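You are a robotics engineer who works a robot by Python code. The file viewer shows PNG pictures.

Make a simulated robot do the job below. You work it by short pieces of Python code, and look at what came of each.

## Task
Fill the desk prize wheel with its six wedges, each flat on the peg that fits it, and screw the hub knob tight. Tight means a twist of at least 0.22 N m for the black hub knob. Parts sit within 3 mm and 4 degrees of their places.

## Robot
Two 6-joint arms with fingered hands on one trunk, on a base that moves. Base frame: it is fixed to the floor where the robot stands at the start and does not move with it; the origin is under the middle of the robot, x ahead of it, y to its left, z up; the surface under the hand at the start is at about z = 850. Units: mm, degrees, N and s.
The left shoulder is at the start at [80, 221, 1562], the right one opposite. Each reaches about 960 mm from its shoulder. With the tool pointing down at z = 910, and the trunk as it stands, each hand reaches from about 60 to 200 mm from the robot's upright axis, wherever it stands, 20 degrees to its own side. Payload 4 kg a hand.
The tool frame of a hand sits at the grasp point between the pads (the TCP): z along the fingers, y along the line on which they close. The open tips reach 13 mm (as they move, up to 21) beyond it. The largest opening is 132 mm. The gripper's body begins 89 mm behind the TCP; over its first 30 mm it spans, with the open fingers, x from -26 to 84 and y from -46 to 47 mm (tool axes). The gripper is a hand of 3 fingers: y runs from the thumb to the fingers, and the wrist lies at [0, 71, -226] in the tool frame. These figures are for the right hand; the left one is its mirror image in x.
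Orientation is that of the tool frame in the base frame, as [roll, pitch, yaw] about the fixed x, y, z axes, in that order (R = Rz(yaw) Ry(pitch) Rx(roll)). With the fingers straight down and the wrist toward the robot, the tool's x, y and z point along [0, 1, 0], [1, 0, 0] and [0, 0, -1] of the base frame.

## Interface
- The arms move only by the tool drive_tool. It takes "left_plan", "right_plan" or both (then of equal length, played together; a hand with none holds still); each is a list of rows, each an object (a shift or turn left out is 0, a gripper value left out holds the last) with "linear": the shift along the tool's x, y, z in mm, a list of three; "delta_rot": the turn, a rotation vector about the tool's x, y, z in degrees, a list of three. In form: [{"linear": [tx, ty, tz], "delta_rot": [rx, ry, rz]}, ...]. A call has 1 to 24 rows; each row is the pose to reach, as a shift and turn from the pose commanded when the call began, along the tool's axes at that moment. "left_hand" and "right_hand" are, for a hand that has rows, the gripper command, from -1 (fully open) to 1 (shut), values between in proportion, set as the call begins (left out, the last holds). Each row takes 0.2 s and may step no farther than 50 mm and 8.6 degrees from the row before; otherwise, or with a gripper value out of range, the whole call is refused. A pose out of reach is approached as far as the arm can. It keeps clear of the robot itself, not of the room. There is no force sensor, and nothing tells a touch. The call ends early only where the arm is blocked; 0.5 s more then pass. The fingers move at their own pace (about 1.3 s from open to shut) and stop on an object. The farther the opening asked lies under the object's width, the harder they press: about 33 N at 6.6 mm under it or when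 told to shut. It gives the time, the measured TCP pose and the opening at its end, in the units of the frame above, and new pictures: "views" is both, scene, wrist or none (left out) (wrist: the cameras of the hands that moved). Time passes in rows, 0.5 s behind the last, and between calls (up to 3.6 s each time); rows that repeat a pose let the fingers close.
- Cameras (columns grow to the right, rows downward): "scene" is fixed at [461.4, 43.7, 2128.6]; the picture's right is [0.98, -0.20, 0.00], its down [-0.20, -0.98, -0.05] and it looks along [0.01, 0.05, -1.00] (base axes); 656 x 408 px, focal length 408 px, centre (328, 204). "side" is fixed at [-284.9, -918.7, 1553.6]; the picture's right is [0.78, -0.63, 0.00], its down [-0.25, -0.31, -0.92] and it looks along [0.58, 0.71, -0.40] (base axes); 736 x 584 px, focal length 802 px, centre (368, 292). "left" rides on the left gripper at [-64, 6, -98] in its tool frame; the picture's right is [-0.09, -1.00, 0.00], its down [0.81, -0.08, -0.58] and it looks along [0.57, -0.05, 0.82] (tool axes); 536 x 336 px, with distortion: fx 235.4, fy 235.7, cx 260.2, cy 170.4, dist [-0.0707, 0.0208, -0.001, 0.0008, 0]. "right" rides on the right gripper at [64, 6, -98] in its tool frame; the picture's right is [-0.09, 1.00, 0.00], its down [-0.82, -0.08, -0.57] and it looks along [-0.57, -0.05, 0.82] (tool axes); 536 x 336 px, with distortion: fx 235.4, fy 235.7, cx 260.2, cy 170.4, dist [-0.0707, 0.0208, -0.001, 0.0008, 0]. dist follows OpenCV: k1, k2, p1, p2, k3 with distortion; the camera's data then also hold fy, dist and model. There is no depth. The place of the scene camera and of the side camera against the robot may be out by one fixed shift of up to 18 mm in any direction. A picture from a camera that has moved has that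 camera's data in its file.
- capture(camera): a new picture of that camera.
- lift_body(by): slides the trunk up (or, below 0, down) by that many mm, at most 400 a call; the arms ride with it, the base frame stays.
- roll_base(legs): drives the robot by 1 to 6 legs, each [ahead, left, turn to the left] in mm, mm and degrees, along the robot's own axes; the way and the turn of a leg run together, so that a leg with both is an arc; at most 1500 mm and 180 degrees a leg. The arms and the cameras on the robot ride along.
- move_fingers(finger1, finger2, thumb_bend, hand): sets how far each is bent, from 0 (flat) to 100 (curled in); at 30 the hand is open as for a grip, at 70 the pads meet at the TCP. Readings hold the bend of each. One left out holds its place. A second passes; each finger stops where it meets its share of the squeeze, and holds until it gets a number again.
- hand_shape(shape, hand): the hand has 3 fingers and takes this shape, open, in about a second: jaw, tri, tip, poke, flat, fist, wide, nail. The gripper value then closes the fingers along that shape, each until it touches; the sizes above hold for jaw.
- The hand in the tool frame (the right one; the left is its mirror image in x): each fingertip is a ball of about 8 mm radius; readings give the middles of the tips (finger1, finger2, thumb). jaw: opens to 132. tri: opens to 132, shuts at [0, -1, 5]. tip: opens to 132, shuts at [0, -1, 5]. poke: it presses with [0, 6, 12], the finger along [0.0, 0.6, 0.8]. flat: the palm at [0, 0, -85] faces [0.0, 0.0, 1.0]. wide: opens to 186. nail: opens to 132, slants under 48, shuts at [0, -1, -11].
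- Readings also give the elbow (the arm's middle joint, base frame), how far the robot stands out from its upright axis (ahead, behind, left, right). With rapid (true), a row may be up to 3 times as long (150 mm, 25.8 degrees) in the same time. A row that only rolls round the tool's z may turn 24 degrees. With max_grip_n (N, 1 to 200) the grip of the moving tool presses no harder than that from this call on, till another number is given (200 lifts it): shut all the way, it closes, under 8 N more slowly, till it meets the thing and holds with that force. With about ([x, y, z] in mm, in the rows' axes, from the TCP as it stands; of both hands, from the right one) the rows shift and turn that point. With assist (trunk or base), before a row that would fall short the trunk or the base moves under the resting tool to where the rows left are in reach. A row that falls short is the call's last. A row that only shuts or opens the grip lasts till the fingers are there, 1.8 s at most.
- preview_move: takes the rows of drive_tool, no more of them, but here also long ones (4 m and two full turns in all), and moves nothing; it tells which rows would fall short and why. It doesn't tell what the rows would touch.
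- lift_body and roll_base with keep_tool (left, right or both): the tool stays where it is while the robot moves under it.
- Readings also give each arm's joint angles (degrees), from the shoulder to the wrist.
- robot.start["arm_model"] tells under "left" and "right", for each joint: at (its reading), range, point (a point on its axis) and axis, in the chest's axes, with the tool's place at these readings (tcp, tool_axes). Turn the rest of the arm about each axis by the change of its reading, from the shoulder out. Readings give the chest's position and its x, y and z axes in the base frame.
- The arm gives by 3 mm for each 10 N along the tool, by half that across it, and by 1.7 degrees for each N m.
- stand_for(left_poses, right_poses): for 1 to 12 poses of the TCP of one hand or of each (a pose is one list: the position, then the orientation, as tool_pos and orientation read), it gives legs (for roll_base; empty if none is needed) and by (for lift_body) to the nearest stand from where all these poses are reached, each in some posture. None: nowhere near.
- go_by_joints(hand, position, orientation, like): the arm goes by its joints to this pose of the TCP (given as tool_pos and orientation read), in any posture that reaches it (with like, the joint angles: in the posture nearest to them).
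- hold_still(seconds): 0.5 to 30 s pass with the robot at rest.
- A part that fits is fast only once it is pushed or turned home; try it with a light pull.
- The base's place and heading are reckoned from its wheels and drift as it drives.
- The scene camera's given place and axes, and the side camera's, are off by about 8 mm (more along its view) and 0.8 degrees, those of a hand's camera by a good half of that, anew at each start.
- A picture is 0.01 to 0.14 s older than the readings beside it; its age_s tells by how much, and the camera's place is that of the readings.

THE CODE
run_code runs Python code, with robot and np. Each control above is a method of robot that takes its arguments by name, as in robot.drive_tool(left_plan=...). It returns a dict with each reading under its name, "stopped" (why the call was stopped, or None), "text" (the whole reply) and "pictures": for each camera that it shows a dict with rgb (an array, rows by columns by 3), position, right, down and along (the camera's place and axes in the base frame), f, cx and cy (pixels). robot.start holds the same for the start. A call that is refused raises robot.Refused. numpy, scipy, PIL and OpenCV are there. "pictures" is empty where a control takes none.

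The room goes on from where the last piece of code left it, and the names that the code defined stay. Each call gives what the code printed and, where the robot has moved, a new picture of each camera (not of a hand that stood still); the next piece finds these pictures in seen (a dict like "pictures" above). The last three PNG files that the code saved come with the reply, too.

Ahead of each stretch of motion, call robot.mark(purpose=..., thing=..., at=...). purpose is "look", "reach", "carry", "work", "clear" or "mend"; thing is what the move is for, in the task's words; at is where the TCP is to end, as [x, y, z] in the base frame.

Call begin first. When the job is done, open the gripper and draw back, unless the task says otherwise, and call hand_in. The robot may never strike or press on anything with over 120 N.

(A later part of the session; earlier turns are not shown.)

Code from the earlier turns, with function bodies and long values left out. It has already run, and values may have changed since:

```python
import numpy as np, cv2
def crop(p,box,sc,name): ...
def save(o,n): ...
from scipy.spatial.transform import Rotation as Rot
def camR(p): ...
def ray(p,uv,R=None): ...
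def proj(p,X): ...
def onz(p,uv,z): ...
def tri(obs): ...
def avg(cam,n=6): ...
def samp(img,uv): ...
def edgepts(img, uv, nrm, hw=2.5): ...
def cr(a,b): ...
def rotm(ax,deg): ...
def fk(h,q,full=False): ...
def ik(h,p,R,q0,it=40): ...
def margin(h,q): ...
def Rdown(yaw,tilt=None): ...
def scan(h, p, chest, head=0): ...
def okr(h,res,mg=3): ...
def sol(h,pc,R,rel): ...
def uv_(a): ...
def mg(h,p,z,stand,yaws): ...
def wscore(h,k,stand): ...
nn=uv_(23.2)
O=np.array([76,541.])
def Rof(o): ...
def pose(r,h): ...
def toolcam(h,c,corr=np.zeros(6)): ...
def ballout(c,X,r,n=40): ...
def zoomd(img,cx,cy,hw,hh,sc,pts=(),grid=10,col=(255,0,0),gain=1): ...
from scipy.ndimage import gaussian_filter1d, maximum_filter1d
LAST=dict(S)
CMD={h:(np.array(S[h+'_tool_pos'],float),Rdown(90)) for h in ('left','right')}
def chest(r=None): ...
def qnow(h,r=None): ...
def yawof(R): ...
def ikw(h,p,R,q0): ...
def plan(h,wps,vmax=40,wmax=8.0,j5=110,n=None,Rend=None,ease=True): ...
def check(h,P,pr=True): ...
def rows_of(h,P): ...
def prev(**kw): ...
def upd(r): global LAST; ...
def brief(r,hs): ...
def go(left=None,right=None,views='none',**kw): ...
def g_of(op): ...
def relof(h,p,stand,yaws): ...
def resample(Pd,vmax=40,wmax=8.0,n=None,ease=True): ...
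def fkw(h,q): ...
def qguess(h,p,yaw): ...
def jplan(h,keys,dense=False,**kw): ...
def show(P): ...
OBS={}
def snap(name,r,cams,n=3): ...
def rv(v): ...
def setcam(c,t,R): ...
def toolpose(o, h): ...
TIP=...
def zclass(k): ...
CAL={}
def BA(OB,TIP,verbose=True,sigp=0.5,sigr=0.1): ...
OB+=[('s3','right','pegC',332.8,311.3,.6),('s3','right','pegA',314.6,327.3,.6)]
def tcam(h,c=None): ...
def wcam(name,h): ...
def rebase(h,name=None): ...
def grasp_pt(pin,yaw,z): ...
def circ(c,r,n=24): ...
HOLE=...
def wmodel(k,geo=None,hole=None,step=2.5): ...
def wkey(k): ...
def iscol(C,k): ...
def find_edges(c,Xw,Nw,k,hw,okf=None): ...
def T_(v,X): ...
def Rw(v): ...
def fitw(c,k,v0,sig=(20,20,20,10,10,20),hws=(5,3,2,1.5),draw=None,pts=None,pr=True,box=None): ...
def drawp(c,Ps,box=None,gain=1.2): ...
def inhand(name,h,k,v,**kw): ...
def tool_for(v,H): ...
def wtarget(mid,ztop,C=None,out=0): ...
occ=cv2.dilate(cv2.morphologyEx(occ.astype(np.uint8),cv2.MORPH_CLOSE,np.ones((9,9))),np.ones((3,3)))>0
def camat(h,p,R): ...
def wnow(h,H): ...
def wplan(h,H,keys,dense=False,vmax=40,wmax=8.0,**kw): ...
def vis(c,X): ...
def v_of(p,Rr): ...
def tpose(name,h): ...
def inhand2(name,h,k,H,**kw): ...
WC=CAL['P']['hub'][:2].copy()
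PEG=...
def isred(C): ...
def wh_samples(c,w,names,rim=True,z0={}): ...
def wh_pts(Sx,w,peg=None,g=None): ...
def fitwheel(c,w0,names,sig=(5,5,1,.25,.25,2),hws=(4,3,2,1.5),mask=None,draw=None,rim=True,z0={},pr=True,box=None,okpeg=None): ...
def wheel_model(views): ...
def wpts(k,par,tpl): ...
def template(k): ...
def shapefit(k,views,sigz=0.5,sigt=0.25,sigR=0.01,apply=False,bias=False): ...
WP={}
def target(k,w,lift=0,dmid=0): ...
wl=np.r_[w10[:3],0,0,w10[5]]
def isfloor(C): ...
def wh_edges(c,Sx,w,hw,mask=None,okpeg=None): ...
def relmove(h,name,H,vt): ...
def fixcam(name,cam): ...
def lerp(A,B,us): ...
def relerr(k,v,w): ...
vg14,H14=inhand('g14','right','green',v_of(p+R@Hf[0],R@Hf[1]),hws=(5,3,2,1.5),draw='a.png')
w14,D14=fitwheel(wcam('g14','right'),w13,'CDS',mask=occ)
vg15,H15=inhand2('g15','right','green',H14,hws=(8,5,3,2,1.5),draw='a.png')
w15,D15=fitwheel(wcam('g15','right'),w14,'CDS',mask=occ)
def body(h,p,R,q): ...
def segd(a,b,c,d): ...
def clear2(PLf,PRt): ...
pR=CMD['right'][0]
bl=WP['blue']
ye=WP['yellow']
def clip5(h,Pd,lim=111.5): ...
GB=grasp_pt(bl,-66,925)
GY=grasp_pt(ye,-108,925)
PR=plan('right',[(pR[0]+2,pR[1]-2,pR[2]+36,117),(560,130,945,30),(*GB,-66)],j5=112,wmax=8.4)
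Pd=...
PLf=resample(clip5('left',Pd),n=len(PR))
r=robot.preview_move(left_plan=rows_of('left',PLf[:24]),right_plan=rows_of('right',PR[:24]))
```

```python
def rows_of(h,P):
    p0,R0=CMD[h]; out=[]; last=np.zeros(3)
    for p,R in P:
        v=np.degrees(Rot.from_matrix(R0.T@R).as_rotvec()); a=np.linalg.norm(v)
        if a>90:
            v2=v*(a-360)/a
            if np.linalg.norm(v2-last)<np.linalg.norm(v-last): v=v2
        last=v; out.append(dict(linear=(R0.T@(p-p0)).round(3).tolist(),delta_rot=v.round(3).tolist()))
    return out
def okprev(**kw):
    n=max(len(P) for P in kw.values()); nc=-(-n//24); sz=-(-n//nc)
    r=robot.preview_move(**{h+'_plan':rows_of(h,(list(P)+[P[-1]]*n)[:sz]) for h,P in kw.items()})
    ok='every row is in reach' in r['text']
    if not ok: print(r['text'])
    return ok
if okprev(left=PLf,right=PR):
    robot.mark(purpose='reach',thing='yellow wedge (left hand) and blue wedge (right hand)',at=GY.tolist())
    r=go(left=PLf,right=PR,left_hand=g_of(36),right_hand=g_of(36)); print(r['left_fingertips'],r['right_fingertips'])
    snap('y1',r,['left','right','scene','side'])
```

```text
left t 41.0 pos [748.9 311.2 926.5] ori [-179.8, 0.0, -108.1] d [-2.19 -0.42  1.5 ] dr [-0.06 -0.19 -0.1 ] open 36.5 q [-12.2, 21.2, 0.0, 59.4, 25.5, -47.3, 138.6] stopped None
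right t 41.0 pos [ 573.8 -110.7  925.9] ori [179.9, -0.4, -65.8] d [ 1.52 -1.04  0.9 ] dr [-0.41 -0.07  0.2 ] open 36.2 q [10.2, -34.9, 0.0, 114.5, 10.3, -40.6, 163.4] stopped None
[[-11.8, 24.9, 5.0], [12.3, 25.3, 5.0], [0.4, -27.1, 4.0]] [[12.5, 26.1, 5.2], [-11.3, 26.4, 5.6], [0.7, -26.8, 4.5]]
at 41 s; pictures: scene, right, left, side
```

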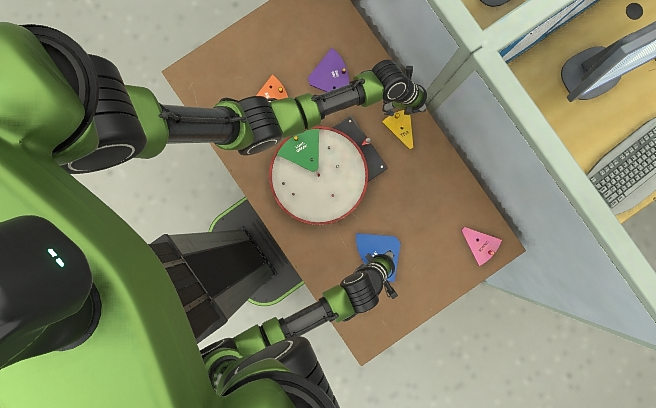

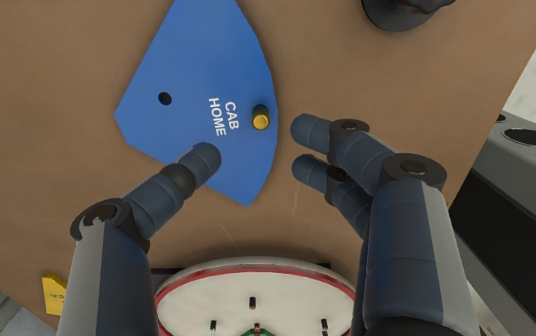

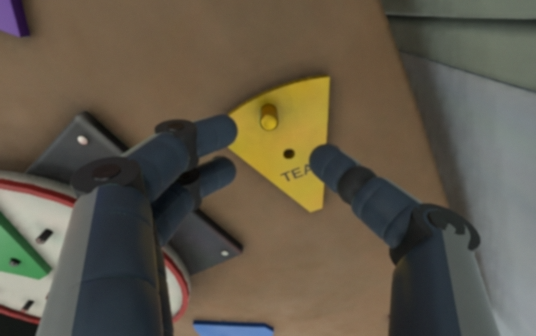

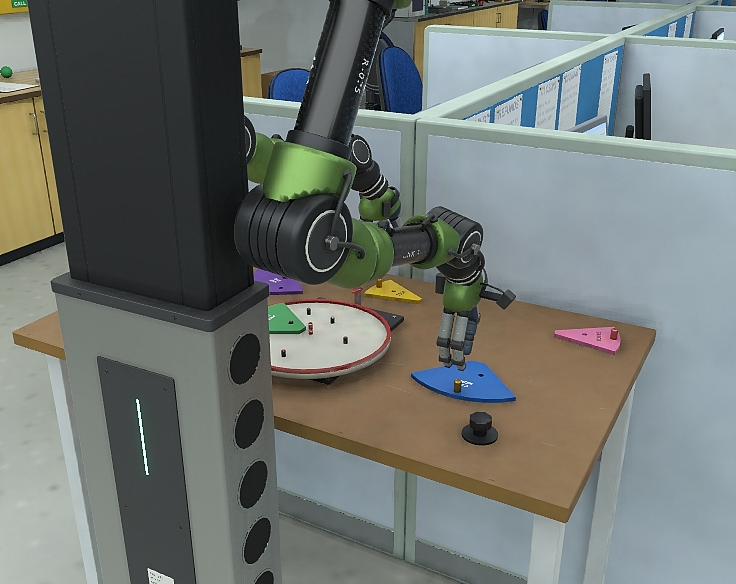

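```python
cl=wcam('y1','left'); cr_=wcam('y1','right'); tl=tcam('left')
Pp=[proj(cl,CAL['P'][k]) for k in CAL['P'] if k[:2] in('ye','pu','bl') or k in('screw','pegA','pegB','pegC','hub','ptr')]+[ballout(tl,np.array(t),8) for t in LAST['left_fingertips']]
save(zoomd(cl,275,145,90,80,7,Pp,gain=1.5),'a.png')
save(zoomd(cl,140,220,140,116,5,Pp,gain=1.5),'b.png')
vb1,_=fitw(cr_,'blue',WP['blue'],sig=(9,9,1,.3,.3,5),hws=(6,4,3,2,1.5),draw='c.png')
```

```text
blue pose [ 570.04 -109.9   857.49    0.03   -0.03  205.76] +- [0.11 0.16 0.35 0.27 0.18 0.12] n [36, 30, 63, 4, 18] med [0.04, -0.03, -0.01, 0.06, 0.05] mad 0.09
at 41 s; pictures: a.png, b.png, c.png
```

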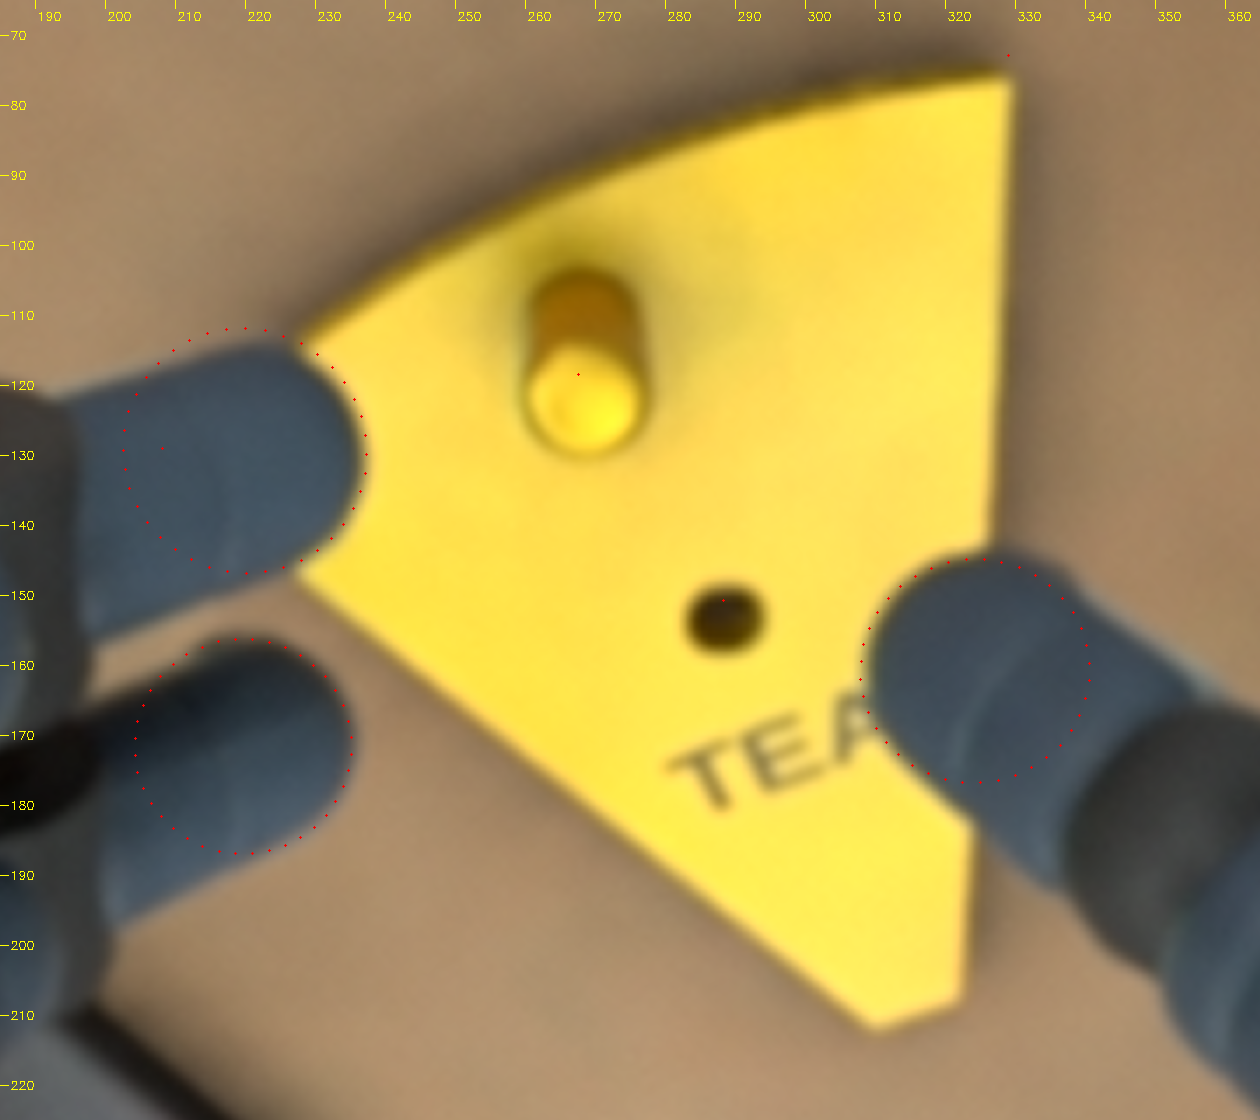

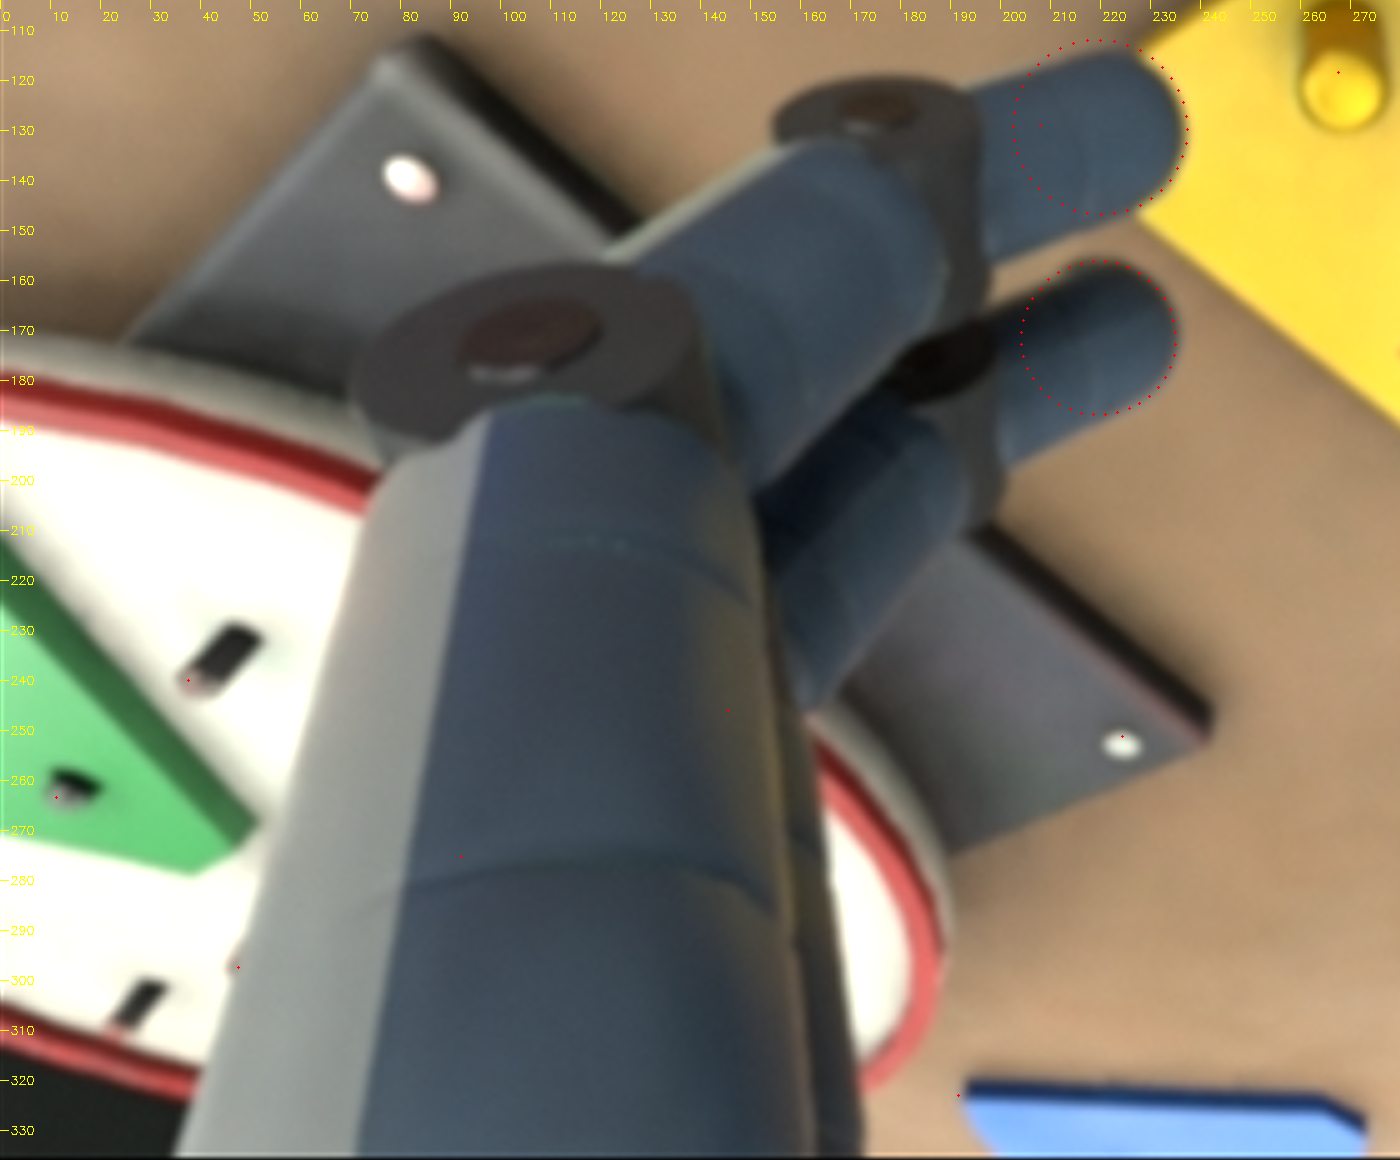

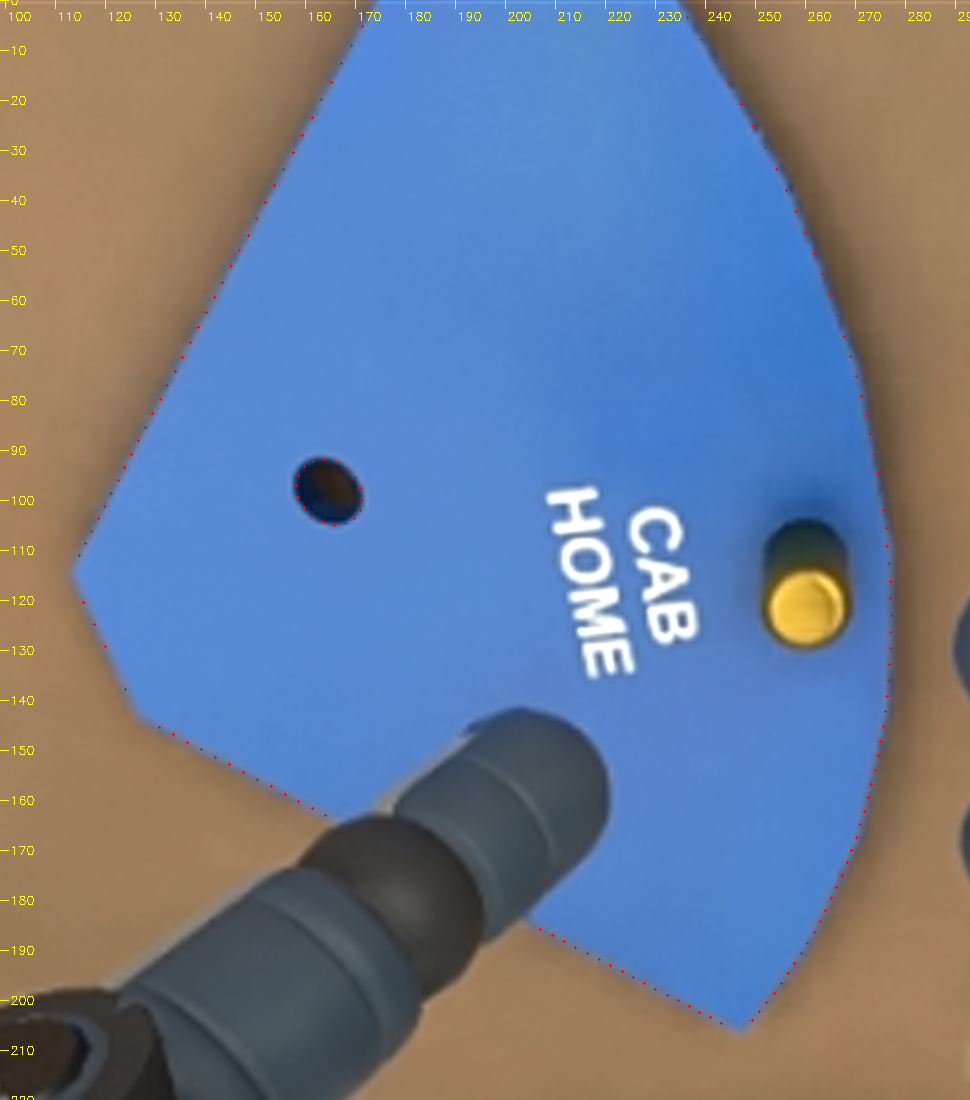

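```python
for k,u in dict(ye_pin=(268.4,122.4),ye_hole=(288.4,153.4),ye_c2=(329.7,76.2),screw=(224.3,253),pegA=(38.6,240.7),pegB=(12,263.8),pegE=(23.6,310),bl_c1=(192,324.2)).items(): OB.append(('y1','left',k,*u,0.6))
for k,u in dict(bl_pin=(260.2,121.6),bl_hole=(164.6,98.2),bl_c1=(247.5,206.6)).items(): OB.append(('y1','right',k,*u,0.5))
TIP+=[('y1','left','left',0,219.3,130.5,1.2),('y1','left','left',1,219.8,171.5,1.2),('y1','left','left',2,325,160.3,1.2)]
BA(OB,TIP,sigp=0.9,sigr=0.12)
cl=wcam('y1','left'); cr_=wcam('y1','right')
vy1,_=fitw(cl,'yellow',WP['yellow'],sig=(9,9,1,.3,.3,5),hws=(6,4,3,2,2),draw='a.png')
vb1,_=fitw(cr_,'blue',WP['blue'],sig=(9,9,1,.3,.3,5),hws=(6,4,3,2,1.5))
print(shapefit('yellow',[(cl,vy1)],sigz=2,bias=True)); print(shapefit('blue',[(cr_,vb1)],sigz=2,bias=True))
for h,v in(('left',vy1),('right',vb1)):
    p,R=tpose('y1',h); print(h,R.T@(v[:3]-p),p-toolpose(OBS['y1'],h)[0])
```

```text
scene [  5.12  -2.88 -11.48  -0.35   0.11  -0.69] +- [5.85 5.49 5.41 0.24 0.27 0.13]
side [ 0.51 -0.3   3.88 -0.08 -0.02  0.13] +- [5.13 4.96 5.19 0.07 0.09 0.14]
shift [ 7.72 -4.22 -7.39] +- [5.4 5.  5.3]
right [-0.91  2.34 -3.25 -0.03  0.01 -0.22] +- [0.42 0.46 0.56 0.11 0.12 0.13]
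left [ 3.51  4.56  2.61 -0.31  0.01  0.34] +- [0.51 0.57 0.61 0.2  0.19 0.17]
odo [-1.71  0.15  0.24] +- [1.19 1.96 0.2 ]
Zhub [903.78] +- [0.85]
Zknob [881.82] +- [0.86]
Zpeg [892.49] +- [0.68]
Zpin [877.69] +- [0.65]
Zptr [912.68] +- [0.86]
Zscrew [864.8] +- [0.73]
Ztop [859.12] +- [0.65]
cost 33.47999686380072 330
big [('s3', 'right', 'tip2', [0.5, 1.0]), ('s3', 'right', 'tip0', [-0.6, -1.3]), ('s3', 'right', 'tip1', [1.0, 1.0]), ('s0', 'right', 'tip2', [-0.3, -0.9]), ('s0', 'right', 'tip0', [0.9, -0.5]), ('s0', 'right', 'tip1', [-2.1, 0.2]), ('s0', 'left', 'tip0', [0.0, -2.0]), ('s0', 'left', 'tip1', [0.2, 1.3]), ('s0', 'left', 'tip2', [-0.3, 1.4]), ('s1', 'side', 'tip0', [0.2, -0.9]), ('y1', 'left', 'tip2', [-0.9, 1.0])]
bl_pin [ 570.38 -110.36  877.69] [0.68 0.65]
gr_pin [797.16 -41.11 877.69] [0.6  0.62]
hub [475.13 179.28 903.78] [0.9  0.78]
knob [ 514.29 -216.28  881.82] [0.96 1.02]
or_pin [415.46 463.67 877.69] [1.41 1.56]
pi_pin [ 937.17 -157.66  877.69] [1.34 1.18]
pu_pin [617.84 482.36 877.69] [1.35 1.5 ]
ye_pin [748.36 310.79 877.69] [0.74 0.82]
yellow pose [748.42 311.65 859.17  -0.03  -0.01 102.99] +- [0.13 0.16 0.38 0.22 0.28 0.12] n [40, 30, 26, 5, 18] med [-0.03, -0.02, 0.0, 0.27, -0.62] mad 0.08
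blue pose [ 569.83 -109.66  858.13    0.03   -0.04  205.76] +- [0.11 0.16 0.35 0.27 0.18 0.12] n [36, 30, 62, 4, 18] med [0.04, -0.03, -0.01, 0.06, 0.06] mad 0.09
yellow w,hr,ha,ri,R,hrad,bias [ 39.89  88.19   0.    19.62 140.     4.61   0.28] +- [0.3  0.49 0.15 0.86 0.01 0.58 0.57] n [117]
(array([ 39.89,  88.19,   0.  ,  19.62, 140.  ,   4.61,   0.28]), array([[748.43, 311.29, 858.52,   0.03,  -0.02, 102.97]]))
blue w,hr,ha,ri,R,hrad,bias [ 85.13  62.25  18.13  19.34 140.     4.9   -0.02] +- [0.31 0.33 0.22 0.44 0.01 0.43 0.52] n [151]
(array([ 85.13,  62.25,  18.13,  19.34, 140.  ,   4.9 ,  -0.02]), array([[ 569.73, -109.6 ,  858.  ,   -0.01,   -0.16,  205.74]]))
left [ 0.34  0.09 66.69] [ 0.23  0.64 -0.48]
right [-2.11  2.19 68.5 ] [-0.08  0.15  0.6 ]
at 41 s; pictures: a.png
```

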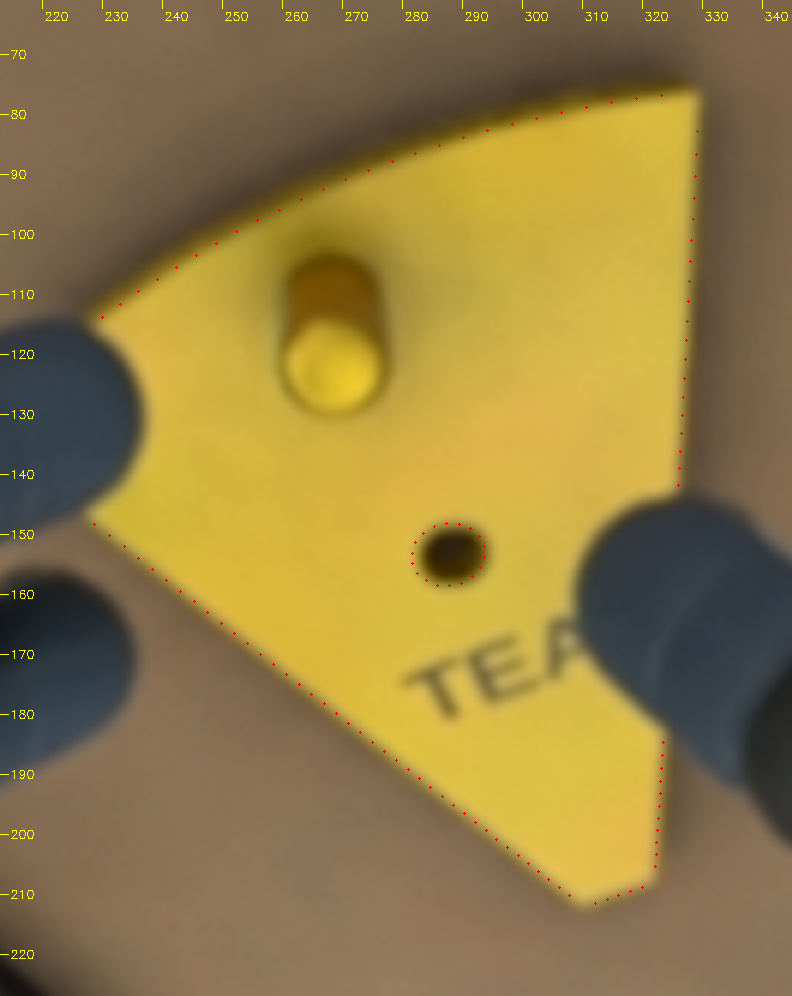

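```python
HOLE.update(yellow=[88.3,0.05],blue=[62.25,18.1]); BASE=57.3
def relpose(h,name,pt,Rt):
    pm,Rm_=tpose(name,h); p0,R0=OBS[name]['cmd'][h]; return p0+(pt-pm),Rt@Rm_.T@R0
def descend(h,name,v,yaw,dz=16.0):
    G=relpose(h,name,grasp_pt(v,yaw,v[2]+dz),Rdown(yaw)); A=CMD[h]
    P=lerp(A,G,(0.5,0.85,1,1,1)); zs=A[0][2]+(G[0][2]-A[0][2])*np.array([0.2,0.5,0.78,0.94,1])
    return [(np.r_[p[:2],z],R) for (p,R),z in zip(P,zs)]
PLf=descend('left','y1',vy1,-108); PR=descend('right','y1',vb1,-66)
robot.mark(purpose='reach',thing='yellow wedge (left hand) and blue wedge (right hand)',at=PLf[-1][0].tolist())
r=go(left=PLf,right=PR); snap('y2',r,['left','right'])
vy2,Hy2=inhand('y2','left','yellow',vy1,sig=(9,9,3,.3,.3,5),hws=(6,4,3,2,2))
vb2,Hb2=inhand('y2','right','blue',vb1,sig=(9,9,3,.3,.3,5),hws=(6,4,3,2,1.5))
```

```text
left t 42.5 pos [752.5 308.8 875. ] ori [179.8, -0.1, -107.7] d [-1.03 -1.72  0.69] dr [-0.01  0.17  0.17] open 36.5 q [-12.4, 26.3, 0.0, 42.2, 31.4, -36.5, 131.0] stopped None
right t 42.5 pos [ 571.6 -108.7  873.3] ori [-180.0, 0.0, -66.2] d [-0.24 -0.68  0.81] dr [-0.4   0.03  0.09] open 36.2 q [10.2, -32.2, 0.0, 103.9, 12.5, -32.6, 161.4] stopped None
yellow pose [749.42 310.13 858.08  -0.04  -0.04 103.03] +- [0.14 0.17 0.3  0.18 0.28 0.1 ] n [38, 32, 21, 5, 18] med [-0.02, -0.03, -0.0, 0.16, -0.5] mad 0.08
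  in tool: pin base [-0.47  2.79 16.31] normal [0.04 0.28] heading 149.31
blue pose [ 568.37 -109.17  858.38    0.05   -0.06  205.78] +- [0.11 0.16 0.27 0.21 0.13 0.12] n [34, 28, 51, 5, 18] med [0.01, -0.04, 0.03, 0.16, 0.17] mad 0.11
  in tool: pin base [-0.34  2.54 15.65] normal [-0.03  0.07] heading 88.03
at 43 s; pictures: scene, right, left, side
```

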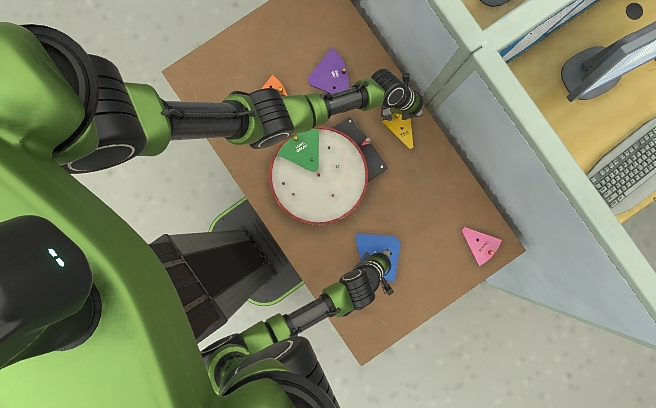

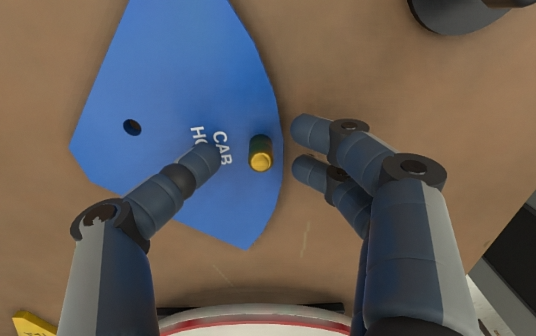

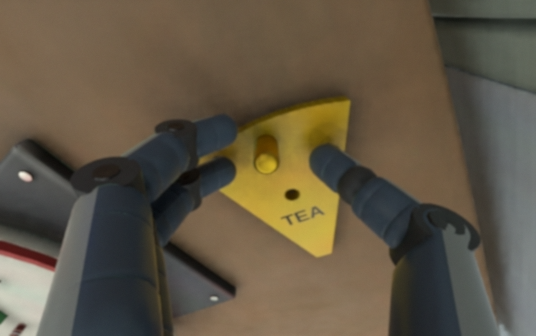

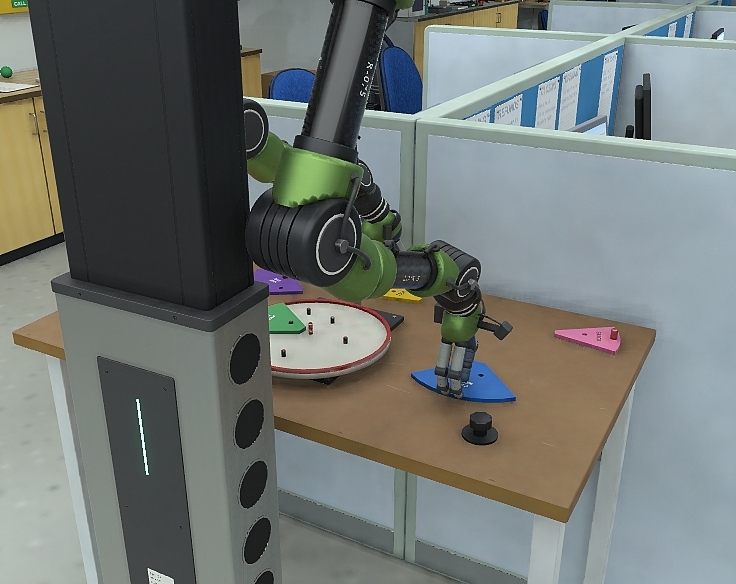

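```python
r=go(left=[CMD['left']]*7,right=[CMD['right']]*7,left_hand=g_of(2.0),right_hand=g_of(2.0),max_grip_n=10)
for h in('left','right'): print(r[h+'_fingertips'],r[h+'_bend'])
snap('y3',r,['left','right'])
vy3,Hy3=inhand2('y3','left','yellow',Hy2,hws=(6,4,3,2,2),draw='a.png')
vb3,Hb3=inhand2('y3','right','blue',Hb2,hws=(6,4,3,2,1.5),draw='b.png')
```

```text
left t 45.7 pos [752.7 308.8 875. ] ori [179.8, 0.0, -107.7] d [-0.83 -1.72  0.69] dr [0.08 0.14 0.17] open 5.2 q [-12.5, 26.4, 0.0, 42.2, 31.4, -36.4, 131.1] stopped None
right t 45.7 pos [ 571.8 -108.5  873.2] ori [180.0, 0.1, -66.3] d [-0.04 -0.48  0.71] dr [-0.31  0.07 -0.01] open 0.5 q [10.2, -32.2, 0.0, 103.8, 12.4, -32.7, 161.5] stopped None
[[-11.5, 7.0, 3.8], [12.1, 9.1, 5.5], [-0.7, -8.9, 2.6]] [70.0, 70.0, 68.0]
[[11.8, 8.6, 6.3], [-12.1, 7.3, 4.7], [0.5, -9.2, 4.0]] [70.0, 70.0, 69.0]
yellow pose [749.5  310.34 858.54   0.41  -0.49 102.69] +- [0.47 0.51 0.77 0.46 1.15 0.22] n [33, 28, 12, 5, 16] med [-0.03, -0.04, 0.04, 0.16, -0.38] mad 0.08
  in tool: pin base [-0.56  2.97 15.82] normal [0.54 0.59] heading 149.65
blue pose [ 567.37 -109.46  858.5     0.09   -0.03 -154.5 ] +- [0.12 0.18 0.35 0.28 0.15 0.14] n [35, 25, 43, 5, 18] med [0.0, -0.05, 0.04, 0.11, 0.13] mad 0.10
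  in tool: pin base [-0.32  3.85 15.46] normal [-0.04  0.07] heading 88.25
at 46 s; pictures: scene, right, left, side, a.png, b.png
```

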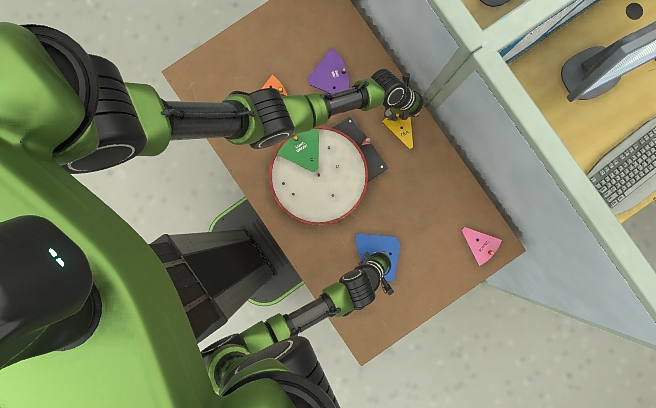

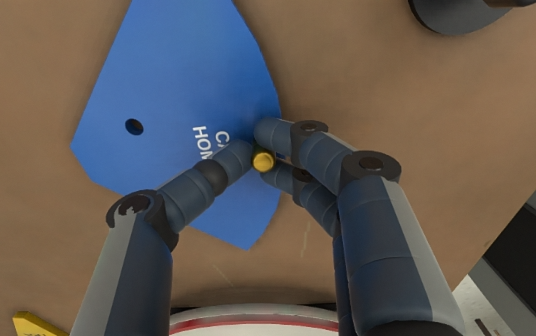

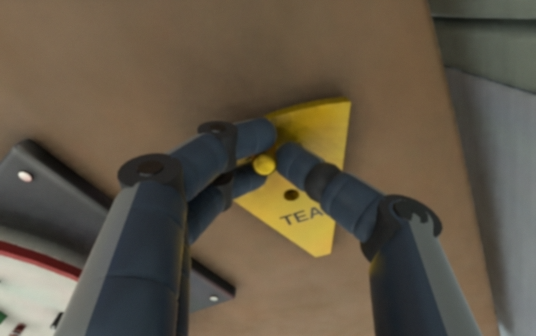

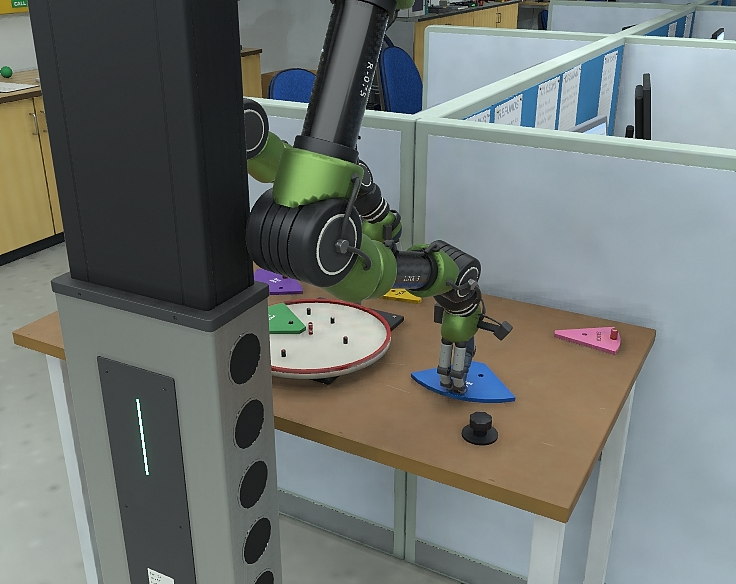

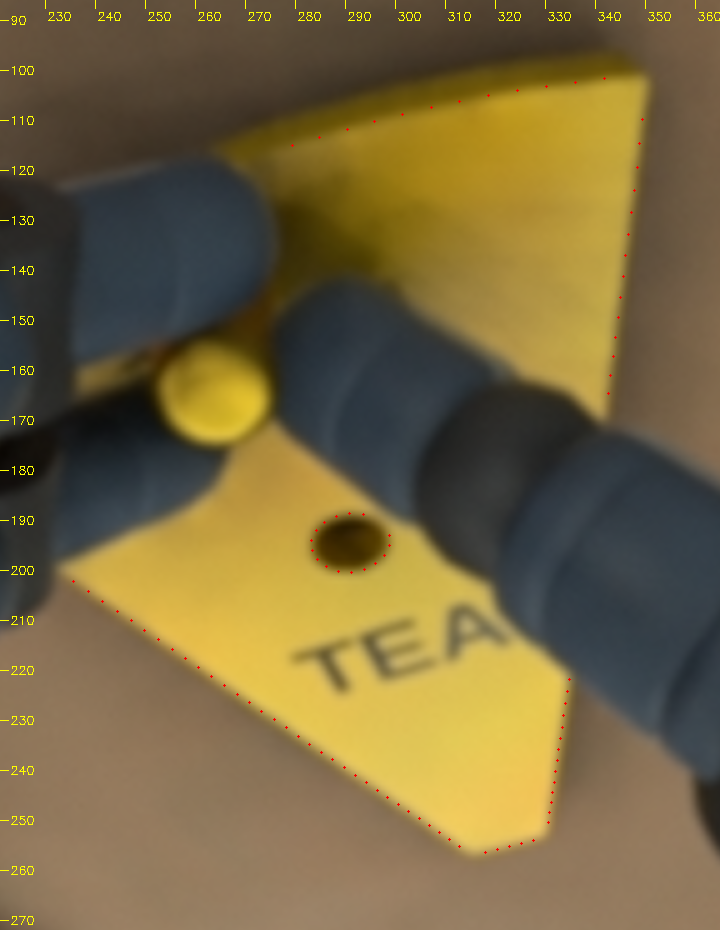

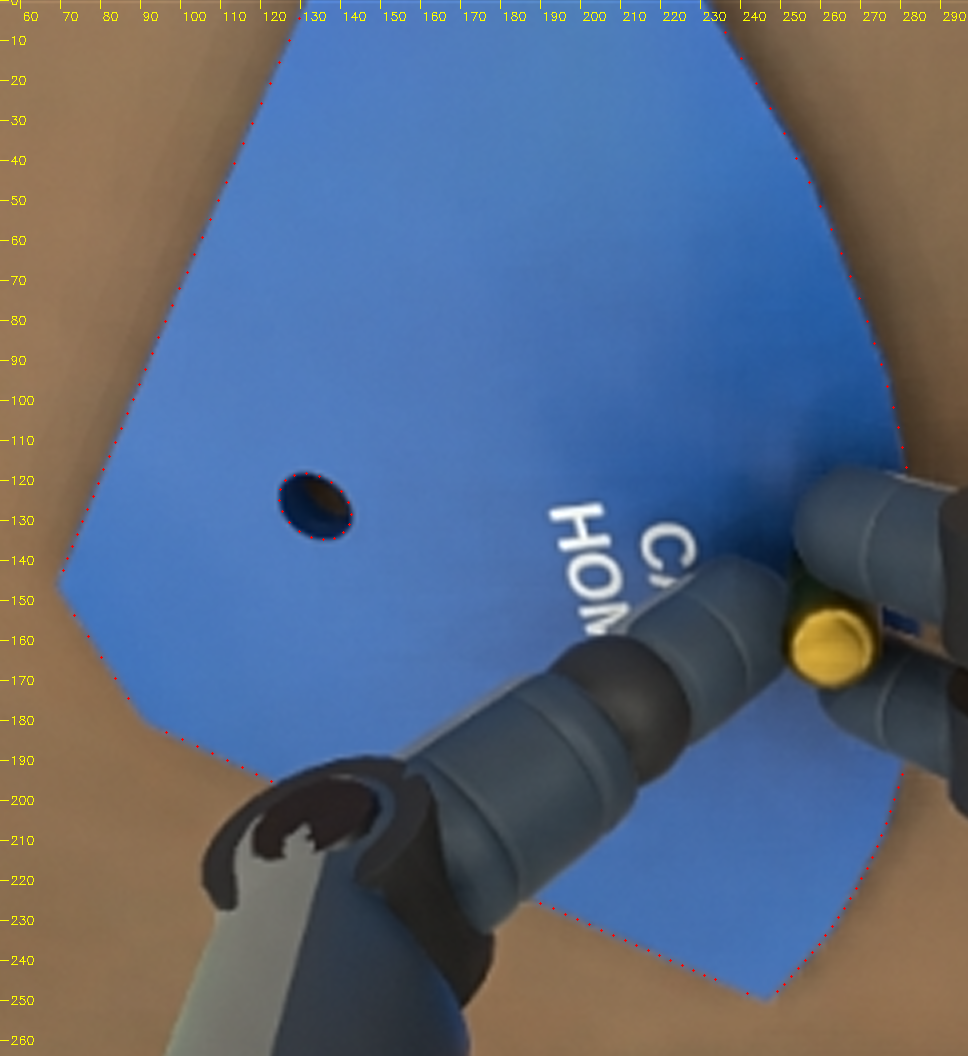

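```python
def lin(c,gam=2.2):
    q=dict(c); q['rgb0']=c['rgb']; return q
# test the edge bias of both cameras with different gammas
_fe=find_edges
GAM={'v':1.0}
def grad5(C):
    g=GAM['v']
    if g==1: return np.linalg.norm(C[:,5:]-C[:,:-5],axis=-1)
    L=(np.maximum(C,0)/255)**g; ref=np.maximum(C.mean(axis=(1,2)),25)[:,None]/255
    return np.linalg.norm(L[:,5:]-L[:,:-5],axis=-1)*255/(g*ref**(g-1))
def find_edges(c,Xw,Nw,k,hw,okf=None):
    uv=proj(c,Xw); tn=proj(c,Xw+0.3*np.cross([0,0,1.],Nw))-uv; n=np.c_[tn[:,1],-tn[:,0]]; n/=np.linalg.norm(n,axis=1,keepdims=True)
    n*=np.sign(((proj(c,Xw+0.3*Nw)-uv)*n).sum(1))[:,None]
    t=np.arange(-hw-2.4,hw+2.41,0.2); C=samp(c['rgb'],np.clip(uv[:,None]+t[None,:,None]*n[:,None],-5,1000))
    H,W=c['rgb'].shape[:2]; ok=(uv[:,0]>3)&(uv[:,0]<W-4)&(uv[:,1]>3)&(uv[:,1]<H-4)&(((Xw-c['position'])@c['along'])>20)
    GAM['v']=c.get('gam',1.0); g=grad5(C); tt=(t[5:]+t[:-5])/2; off=np.zeros(len(uv))
    for i in np.where(ok)[0]:
        gi=g[i]; m=np.abs(tt)<=hw; gm=gi[m].max()
        pk=[j for j in np.where(m)[0] if gi[j]>=gi[j-1] and gi[j]>=gi[j+1] and gi[j]>max(7,0.45*gm)]
        pk=[j for j in pk if iscol(C[i,max(0,j-6)],k)]
        if not pk: ok[i]=False; continue
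        j=pk[0]; a=j;b=j
        while a>0 and gi[a-1]>0.7*gi[j] and gi[a-1]<=gi[a]: a-=1
        while b<len(gi)-1 and gi[b+1]>0.7*gi[j] and gi[b+1]<=gi[b]: b+=1
        w=gi[a:b+1]-0.7*gi[j]; off[i]=(tt[a:b+1]*w).sum()/w.sum()
    return uv+off[:,None]*n,n,ok
for gam in (1.0,2.2):
    for h,k,v in(('left','yellow',vy2),('right','blue',vb2)):
        c=wcam('y2',h); c['gam']=gam; print(gam,end=' '); fitw(c,k,v,sig=(9,9,3,.3,.3,5),hws=(2,2))
t=target('yellow',wl,0); print(t)
PLf=wplan('left',Hy3,[[745,311,905,0,0,102],[700,308,944,0,0,93],[600,296,944,0,0,70],t+[0,0,45,0,0,0]],vmax=35); show(PLf); check('left',PLf); clear2(PLf,[CMD['right']])
if okprev(left=PLf):
    robot.mark(purpose='carry',thing='yellow wedge',at=tool_for(t,Hy3)[0].tolist())
    r=go(left=PLf); snap('y4',r,['left','scene','side'])
```

```text
1.0 yellow pose [749.42 310.12 858.07  -0.04  -0.05 103.03] +- [0.14 0.17 0.29 0.18 0.27 0.1 ] n [38, 32, 21, 5, 18] med [-0.02, -0.03, -0.0, 0.17, -0.5] mad 0.08
1.0 blue pose [ 568.37 -109.17  858.35    0.07   -0.07  205.77] +- [0.1  0.14 0.25 0.2  0.13 0.11] n [33, 27, 51, 5, 17] med [0.01, -0.06, 0.03, 0.17, 0.19] mad 0.12
2.2 yellow pose [749.43 309.67 857.43  -0.06   0.01 103.  ] +- [0.13 0.17 0.28 0.16 0.26 0.1 ] n [38, 32, 23, 5, 18] med [0.02, 0.04, -0.04, 0.02, 0.07] mad 0.06
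2.2 blue pose [ 568.48 -109.04  857.91    0.1    -0.07  205.8 ] +- [0.12 0.18 0.3  0.26 0.13 0.12] n [35, 31, 53, 5, 18] med [0.01, -0.04, 0.06, 0.13, 0.45] mad 0.13
[544.61 287.46 887.65   0.     0.    57.09]
752,310,893 y-107 t0 | 745,309,927 y-108 t0 | 721,307,952 y-113 t0 | 688,304,959 y-120 t0 | 654,300,959 y-128 t0 | 619,295,959 y-136 t0 | 585,290,958 y-144 t0 | 557,286,951 y-150 t0 | 545,284,948 y-153 t0
left 9 rows; qmin [-12.  -5.  48.  26. -87.  97.] qmax [ -4.  25.  97.  39. -41. 139.] err 0.0 tilt 0.8 end [ -4.  -5.  97.  39. -87.  97.] dq [ 1.  5. 12.  3.  8.  8.]
arm gap [294, 294, 295, 296, 296, 297, 290, 285, 284] max u (partition at 660) 599
left t 48.0 pos [544.5 282.8 949.8] ori [179.5, -0.7, -153.2] d [-1.14 -1.68  1.36] dr [-0.15  0.1   0.06] open 5.1 q [-4.9, -5.5, 0.0, 97.1, 39.1, -86.6, 97.8] stopped None
at 48 s; pictures: scene, left, side
```

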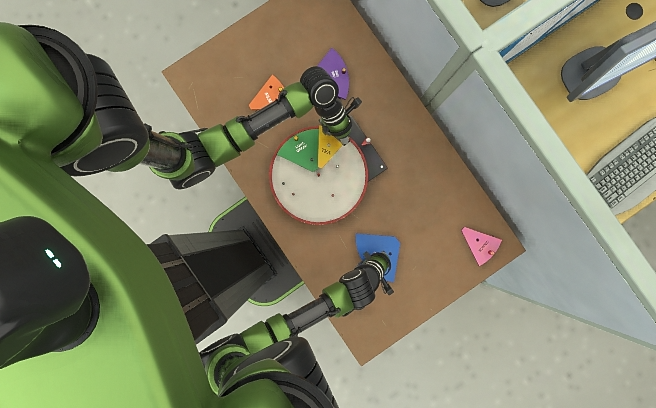

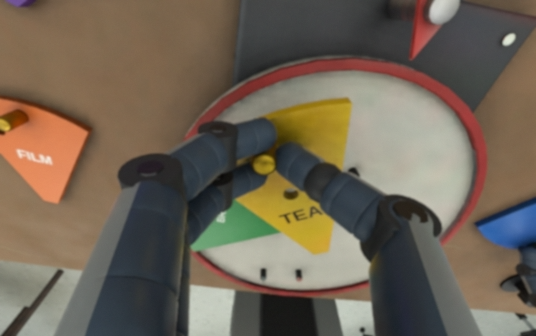

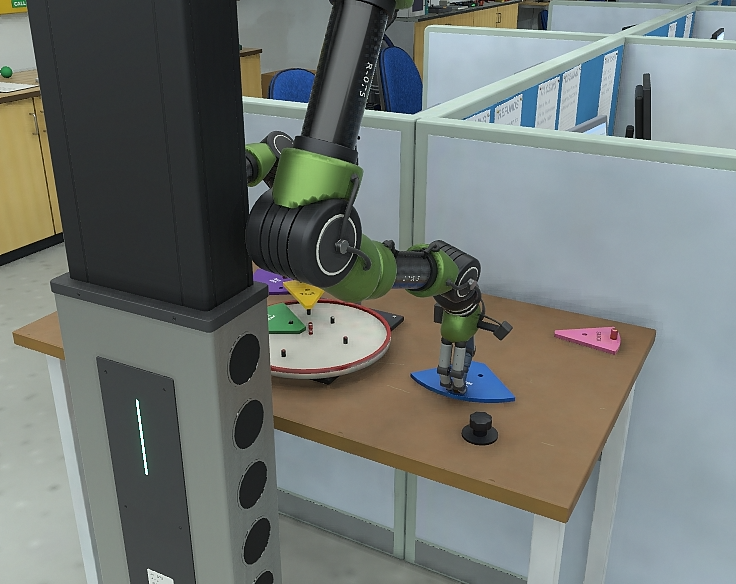

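```python
import inspect
def wh_edges(c,Sx,w,hw,mask=None,okpeg=None):
    X,N=wh_pts(Sx,w); uv=proj(c,X); up=Rw(w)[:,2]
    Tn=np.array([up if s[1]=='side' else np.cross(up,n) for s,n in zip(Sx,N)])
    tn=proj(c,X+0.3*Tn)-uv; n=np.c_[tn[:,1],-tn[:,0]]; n/=np.linalg.norm(n,axis=1,keepdims=True)
    n*=np.sign(((proj(c,X+0.3*N)-uv)*n).sum(1))[:,None]
    t=np.arange(-hw-2.4,hw+2.41,0.2); C=samp(c['rgb'],np.clip(uv[:,None]+t[None,:,None]*n[:,None],-5,1000))
    H,W=c['rgb'].shape[:2]; cz=(X-c['position'])@camR(c)
    ok=(uv[:,0]>3)&(uv[:,0]<W-4)&(uv[:,1]>3)&(uv[:,1]<H-4)&(cz[:,2]>0.5*np.linalg.norm(cz[:,:2],axis=1))
    GAM['v']=c.get('gam',1.0); g=grad5(C); tt=(t[5:]+t[:-5])/2; off=np.zeros(len(uv)); bl=c.get('blur',0)
    for i in np.where(ok)[0]:
        if mask is not None and mask[int(round(uv[i,1])),int(round(uv[i,0]))]: ok[i]=False; continue
        gi=g[i]; m=np.abs(tt)<=hw; k,kind,_,zf=Sx[i]; pk=[]
        for j in np.where(m)[0]:
            if gi[j]>=gi[j-1] and gi[j]>=gi[j+1] and gi[j]>(9 if bl else 14):
                a_,b_=C[i,max(0,j-6-bl)],C[i,min(len(t)-1,j+11+bl)]
                if k=='rim':
                    if kind=='out': good=isred(a_) and not isred(b_)
                    elif zf==1: good=isred(b_) and (not isred(a_) or a_[0]<0.7*b_[0]) and not any(iscol(a_,kk) for kk in ('green','yellow','blue','purple'))
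                    else: good=isfloor(a_) and b_.sum()<0.8*a_.sum() and b_[0]>b_[2]
                else: good=(okpeg or isfloor)(b_) and a_.sum()<0.8*b_.sum()
                if good: pk.append(j)
        if not pk: ok[i]=False; continue
        j=max(pk,key=lambda j:gi[j]); a=j;b=j
        while a>0 and gi[a-1]>0.7*gi[j] and gi[a-1]<=gi[a]: a-=1
        while b<len(gi)-1 and gi[b+1]>0.7*gi[j] and gi[b+1]<=gi[b]: b+=1
        ww=gi[a:b+1]-0.7*gi[j]; off[i]=(tt[a:b+1]*ww).sum()/ww.sum()
    return [s for s,o in zip(Sx,ok) if o],(uv+off[:,None]*n)[ok],n[ok]
_wcam=wcam
def wcam(name,h):
    c=_wcam(name,h)
    if h=='left': c['gam']=2.2; c['blur']=2
    return c
def fmask(c,k=None,v=None):
    """fingers (fixed polygons are not needed: dark blue-grey) and the held wedge"""
    hsv=cv2.cvtColor(c['rgb'].astype(np.float32)/255,cv2.COLOR_RGB2HSV)
    m=((hsv[...,0]>185)&(hsv[...,0]<260)&(hsv[...,1]>0.15)&(hsv[...,1]<0.55)&(hsv[...,2]<0.45)).astype(np.uint8)
    m=cv2.morphologyEx(m,cv2.MORPH_OPEN,np.ones((7,7)))
    if k:
        X,N,Lb=wmodel(k); X=X[Lb<4]; U=proj(c,T_(v,np.vstack([X,X-[0,0,8]]))); U=U[np.abs(U).max(1)<1500]
        cv2.fillConvexPoly(m,cv2.convexHull(U.astype(np.int32)),1)
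    return cv2.dilate(m,np.ones((5,5)))>0
PEG['A'][1]=57.3; PEG['B'][1]=101.8; PEG['C'][1]=12.95
for nm in ('y1','y4'):
    sc=fixcam(nm,'scene'); wC,_=fitwheel(sc,wl,'CDEFS',sig=(5,5,.1,.05,.05,2),hws=(1.5,1.2))
    vv,_=fitw(sc,'green',target('green',wC),sig=(4,4,.1,.05,.05,3),hws=(1.5,1.2)); relerr('green',vv,wC)
c=wcam('y4','left'); vy4,Hy4=inhand2('y4','left','yellow',Hy3,hws=(6,4,3,2,2))
wy4,Dy4=fitwheel(c,wl,'CEF',mask=fmask(c,'yellow',vy4),draw='a.png'); relerr('yellow',vy4,wy4)
```

```text
wheel [474.84 179.91 880.64  -0.     0.    -0.15] +- [0.24 0.32 0.1  0.05 0.05 0.29] {'C': (23, 0.79), 'D': (26, 0.19), 'E': (26, 0.15), 'F': (26, 0.07), 'S': (32, 0.21), 'rim': (243, 0.17)}
green pose [432.02 300.21 887.64  -0.     0.   109.57] +- [0.36 0.38 0.1  0.05 0.05 0.46] n [46, 46, 48, 5, 17] med [-0.12, -0.13, -0.13, -0.16, 0.16] mad 0.21
  hole-peg [ 0.06 -0.45] (out -0.44, ccw 0.09) underside: hole 0.0 [0. 0. 0.] dmid -0.09 tilt [ 0. -0.] origin [ 0.05 -0.31] corner r [139.78 139.71]
wheel [474.82 179.96 880.64  -0.     0.    -0.1 ] +- [0.23 0.33 0.1  0.05 0.05 0.29] {'C': (14, 0.75), 'D': (26, 0.18), 'E': (26, 0.15), 'F': (26, 0.08), 'S': (32, 0.19), 'rim': (214, 0.18)}
green pose [431.38 300.66 887.64  -0.    -0.   109.14] +- [0.4  0.3  0.1  0.05 0.05 0.37] n [46, 45, 48, 5, 18] med [-0.08, 0.02, 0.02, 0.54, -0.02] mad 0.15
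  hole-peg [-1.05 -0.29] (out 0.09, ccw 1.09) underside: hole 0.0 [-0.  0.  0.] dmid -0.57 tilt [-0.  0.] origin [-1.48 -0.23] corner r [141.02 139.45]
yellow pose [543.09 286.2  934.06  -0.61  -2.33  56.56] +- [0.16 0.4  0.55 0.38 0.62 0.15] n [32, 25, 11, 4, 15] med [0.01, 0.01, -0.09, 0.28, 0.06] mad 0.10
  in tool: pin base [-0.98  3.01 15.82] normal [2.48 2.22] heading 150.20
wheel [474.17 178.34 880.18  -0.15  -0.02  -0.13] +- [0.11 0.22 0.23 0.14 0.09 0.14] {'C': (15, 0.11), 'E': (26, 0.13), 'F': (26, 0.21), 'rim': (166, 0.28)}
  hole-peg [-1.18 -0.07] (out -0.70, ccw 0.96) underside: hole 46.5 [45.42 48.99 45.22] dmid -0.59 tilt [-2.3   0.45] origin [-1.56  0.9 ] corner r [140.52 139.26]
at 48 s; pictures: a.png
```

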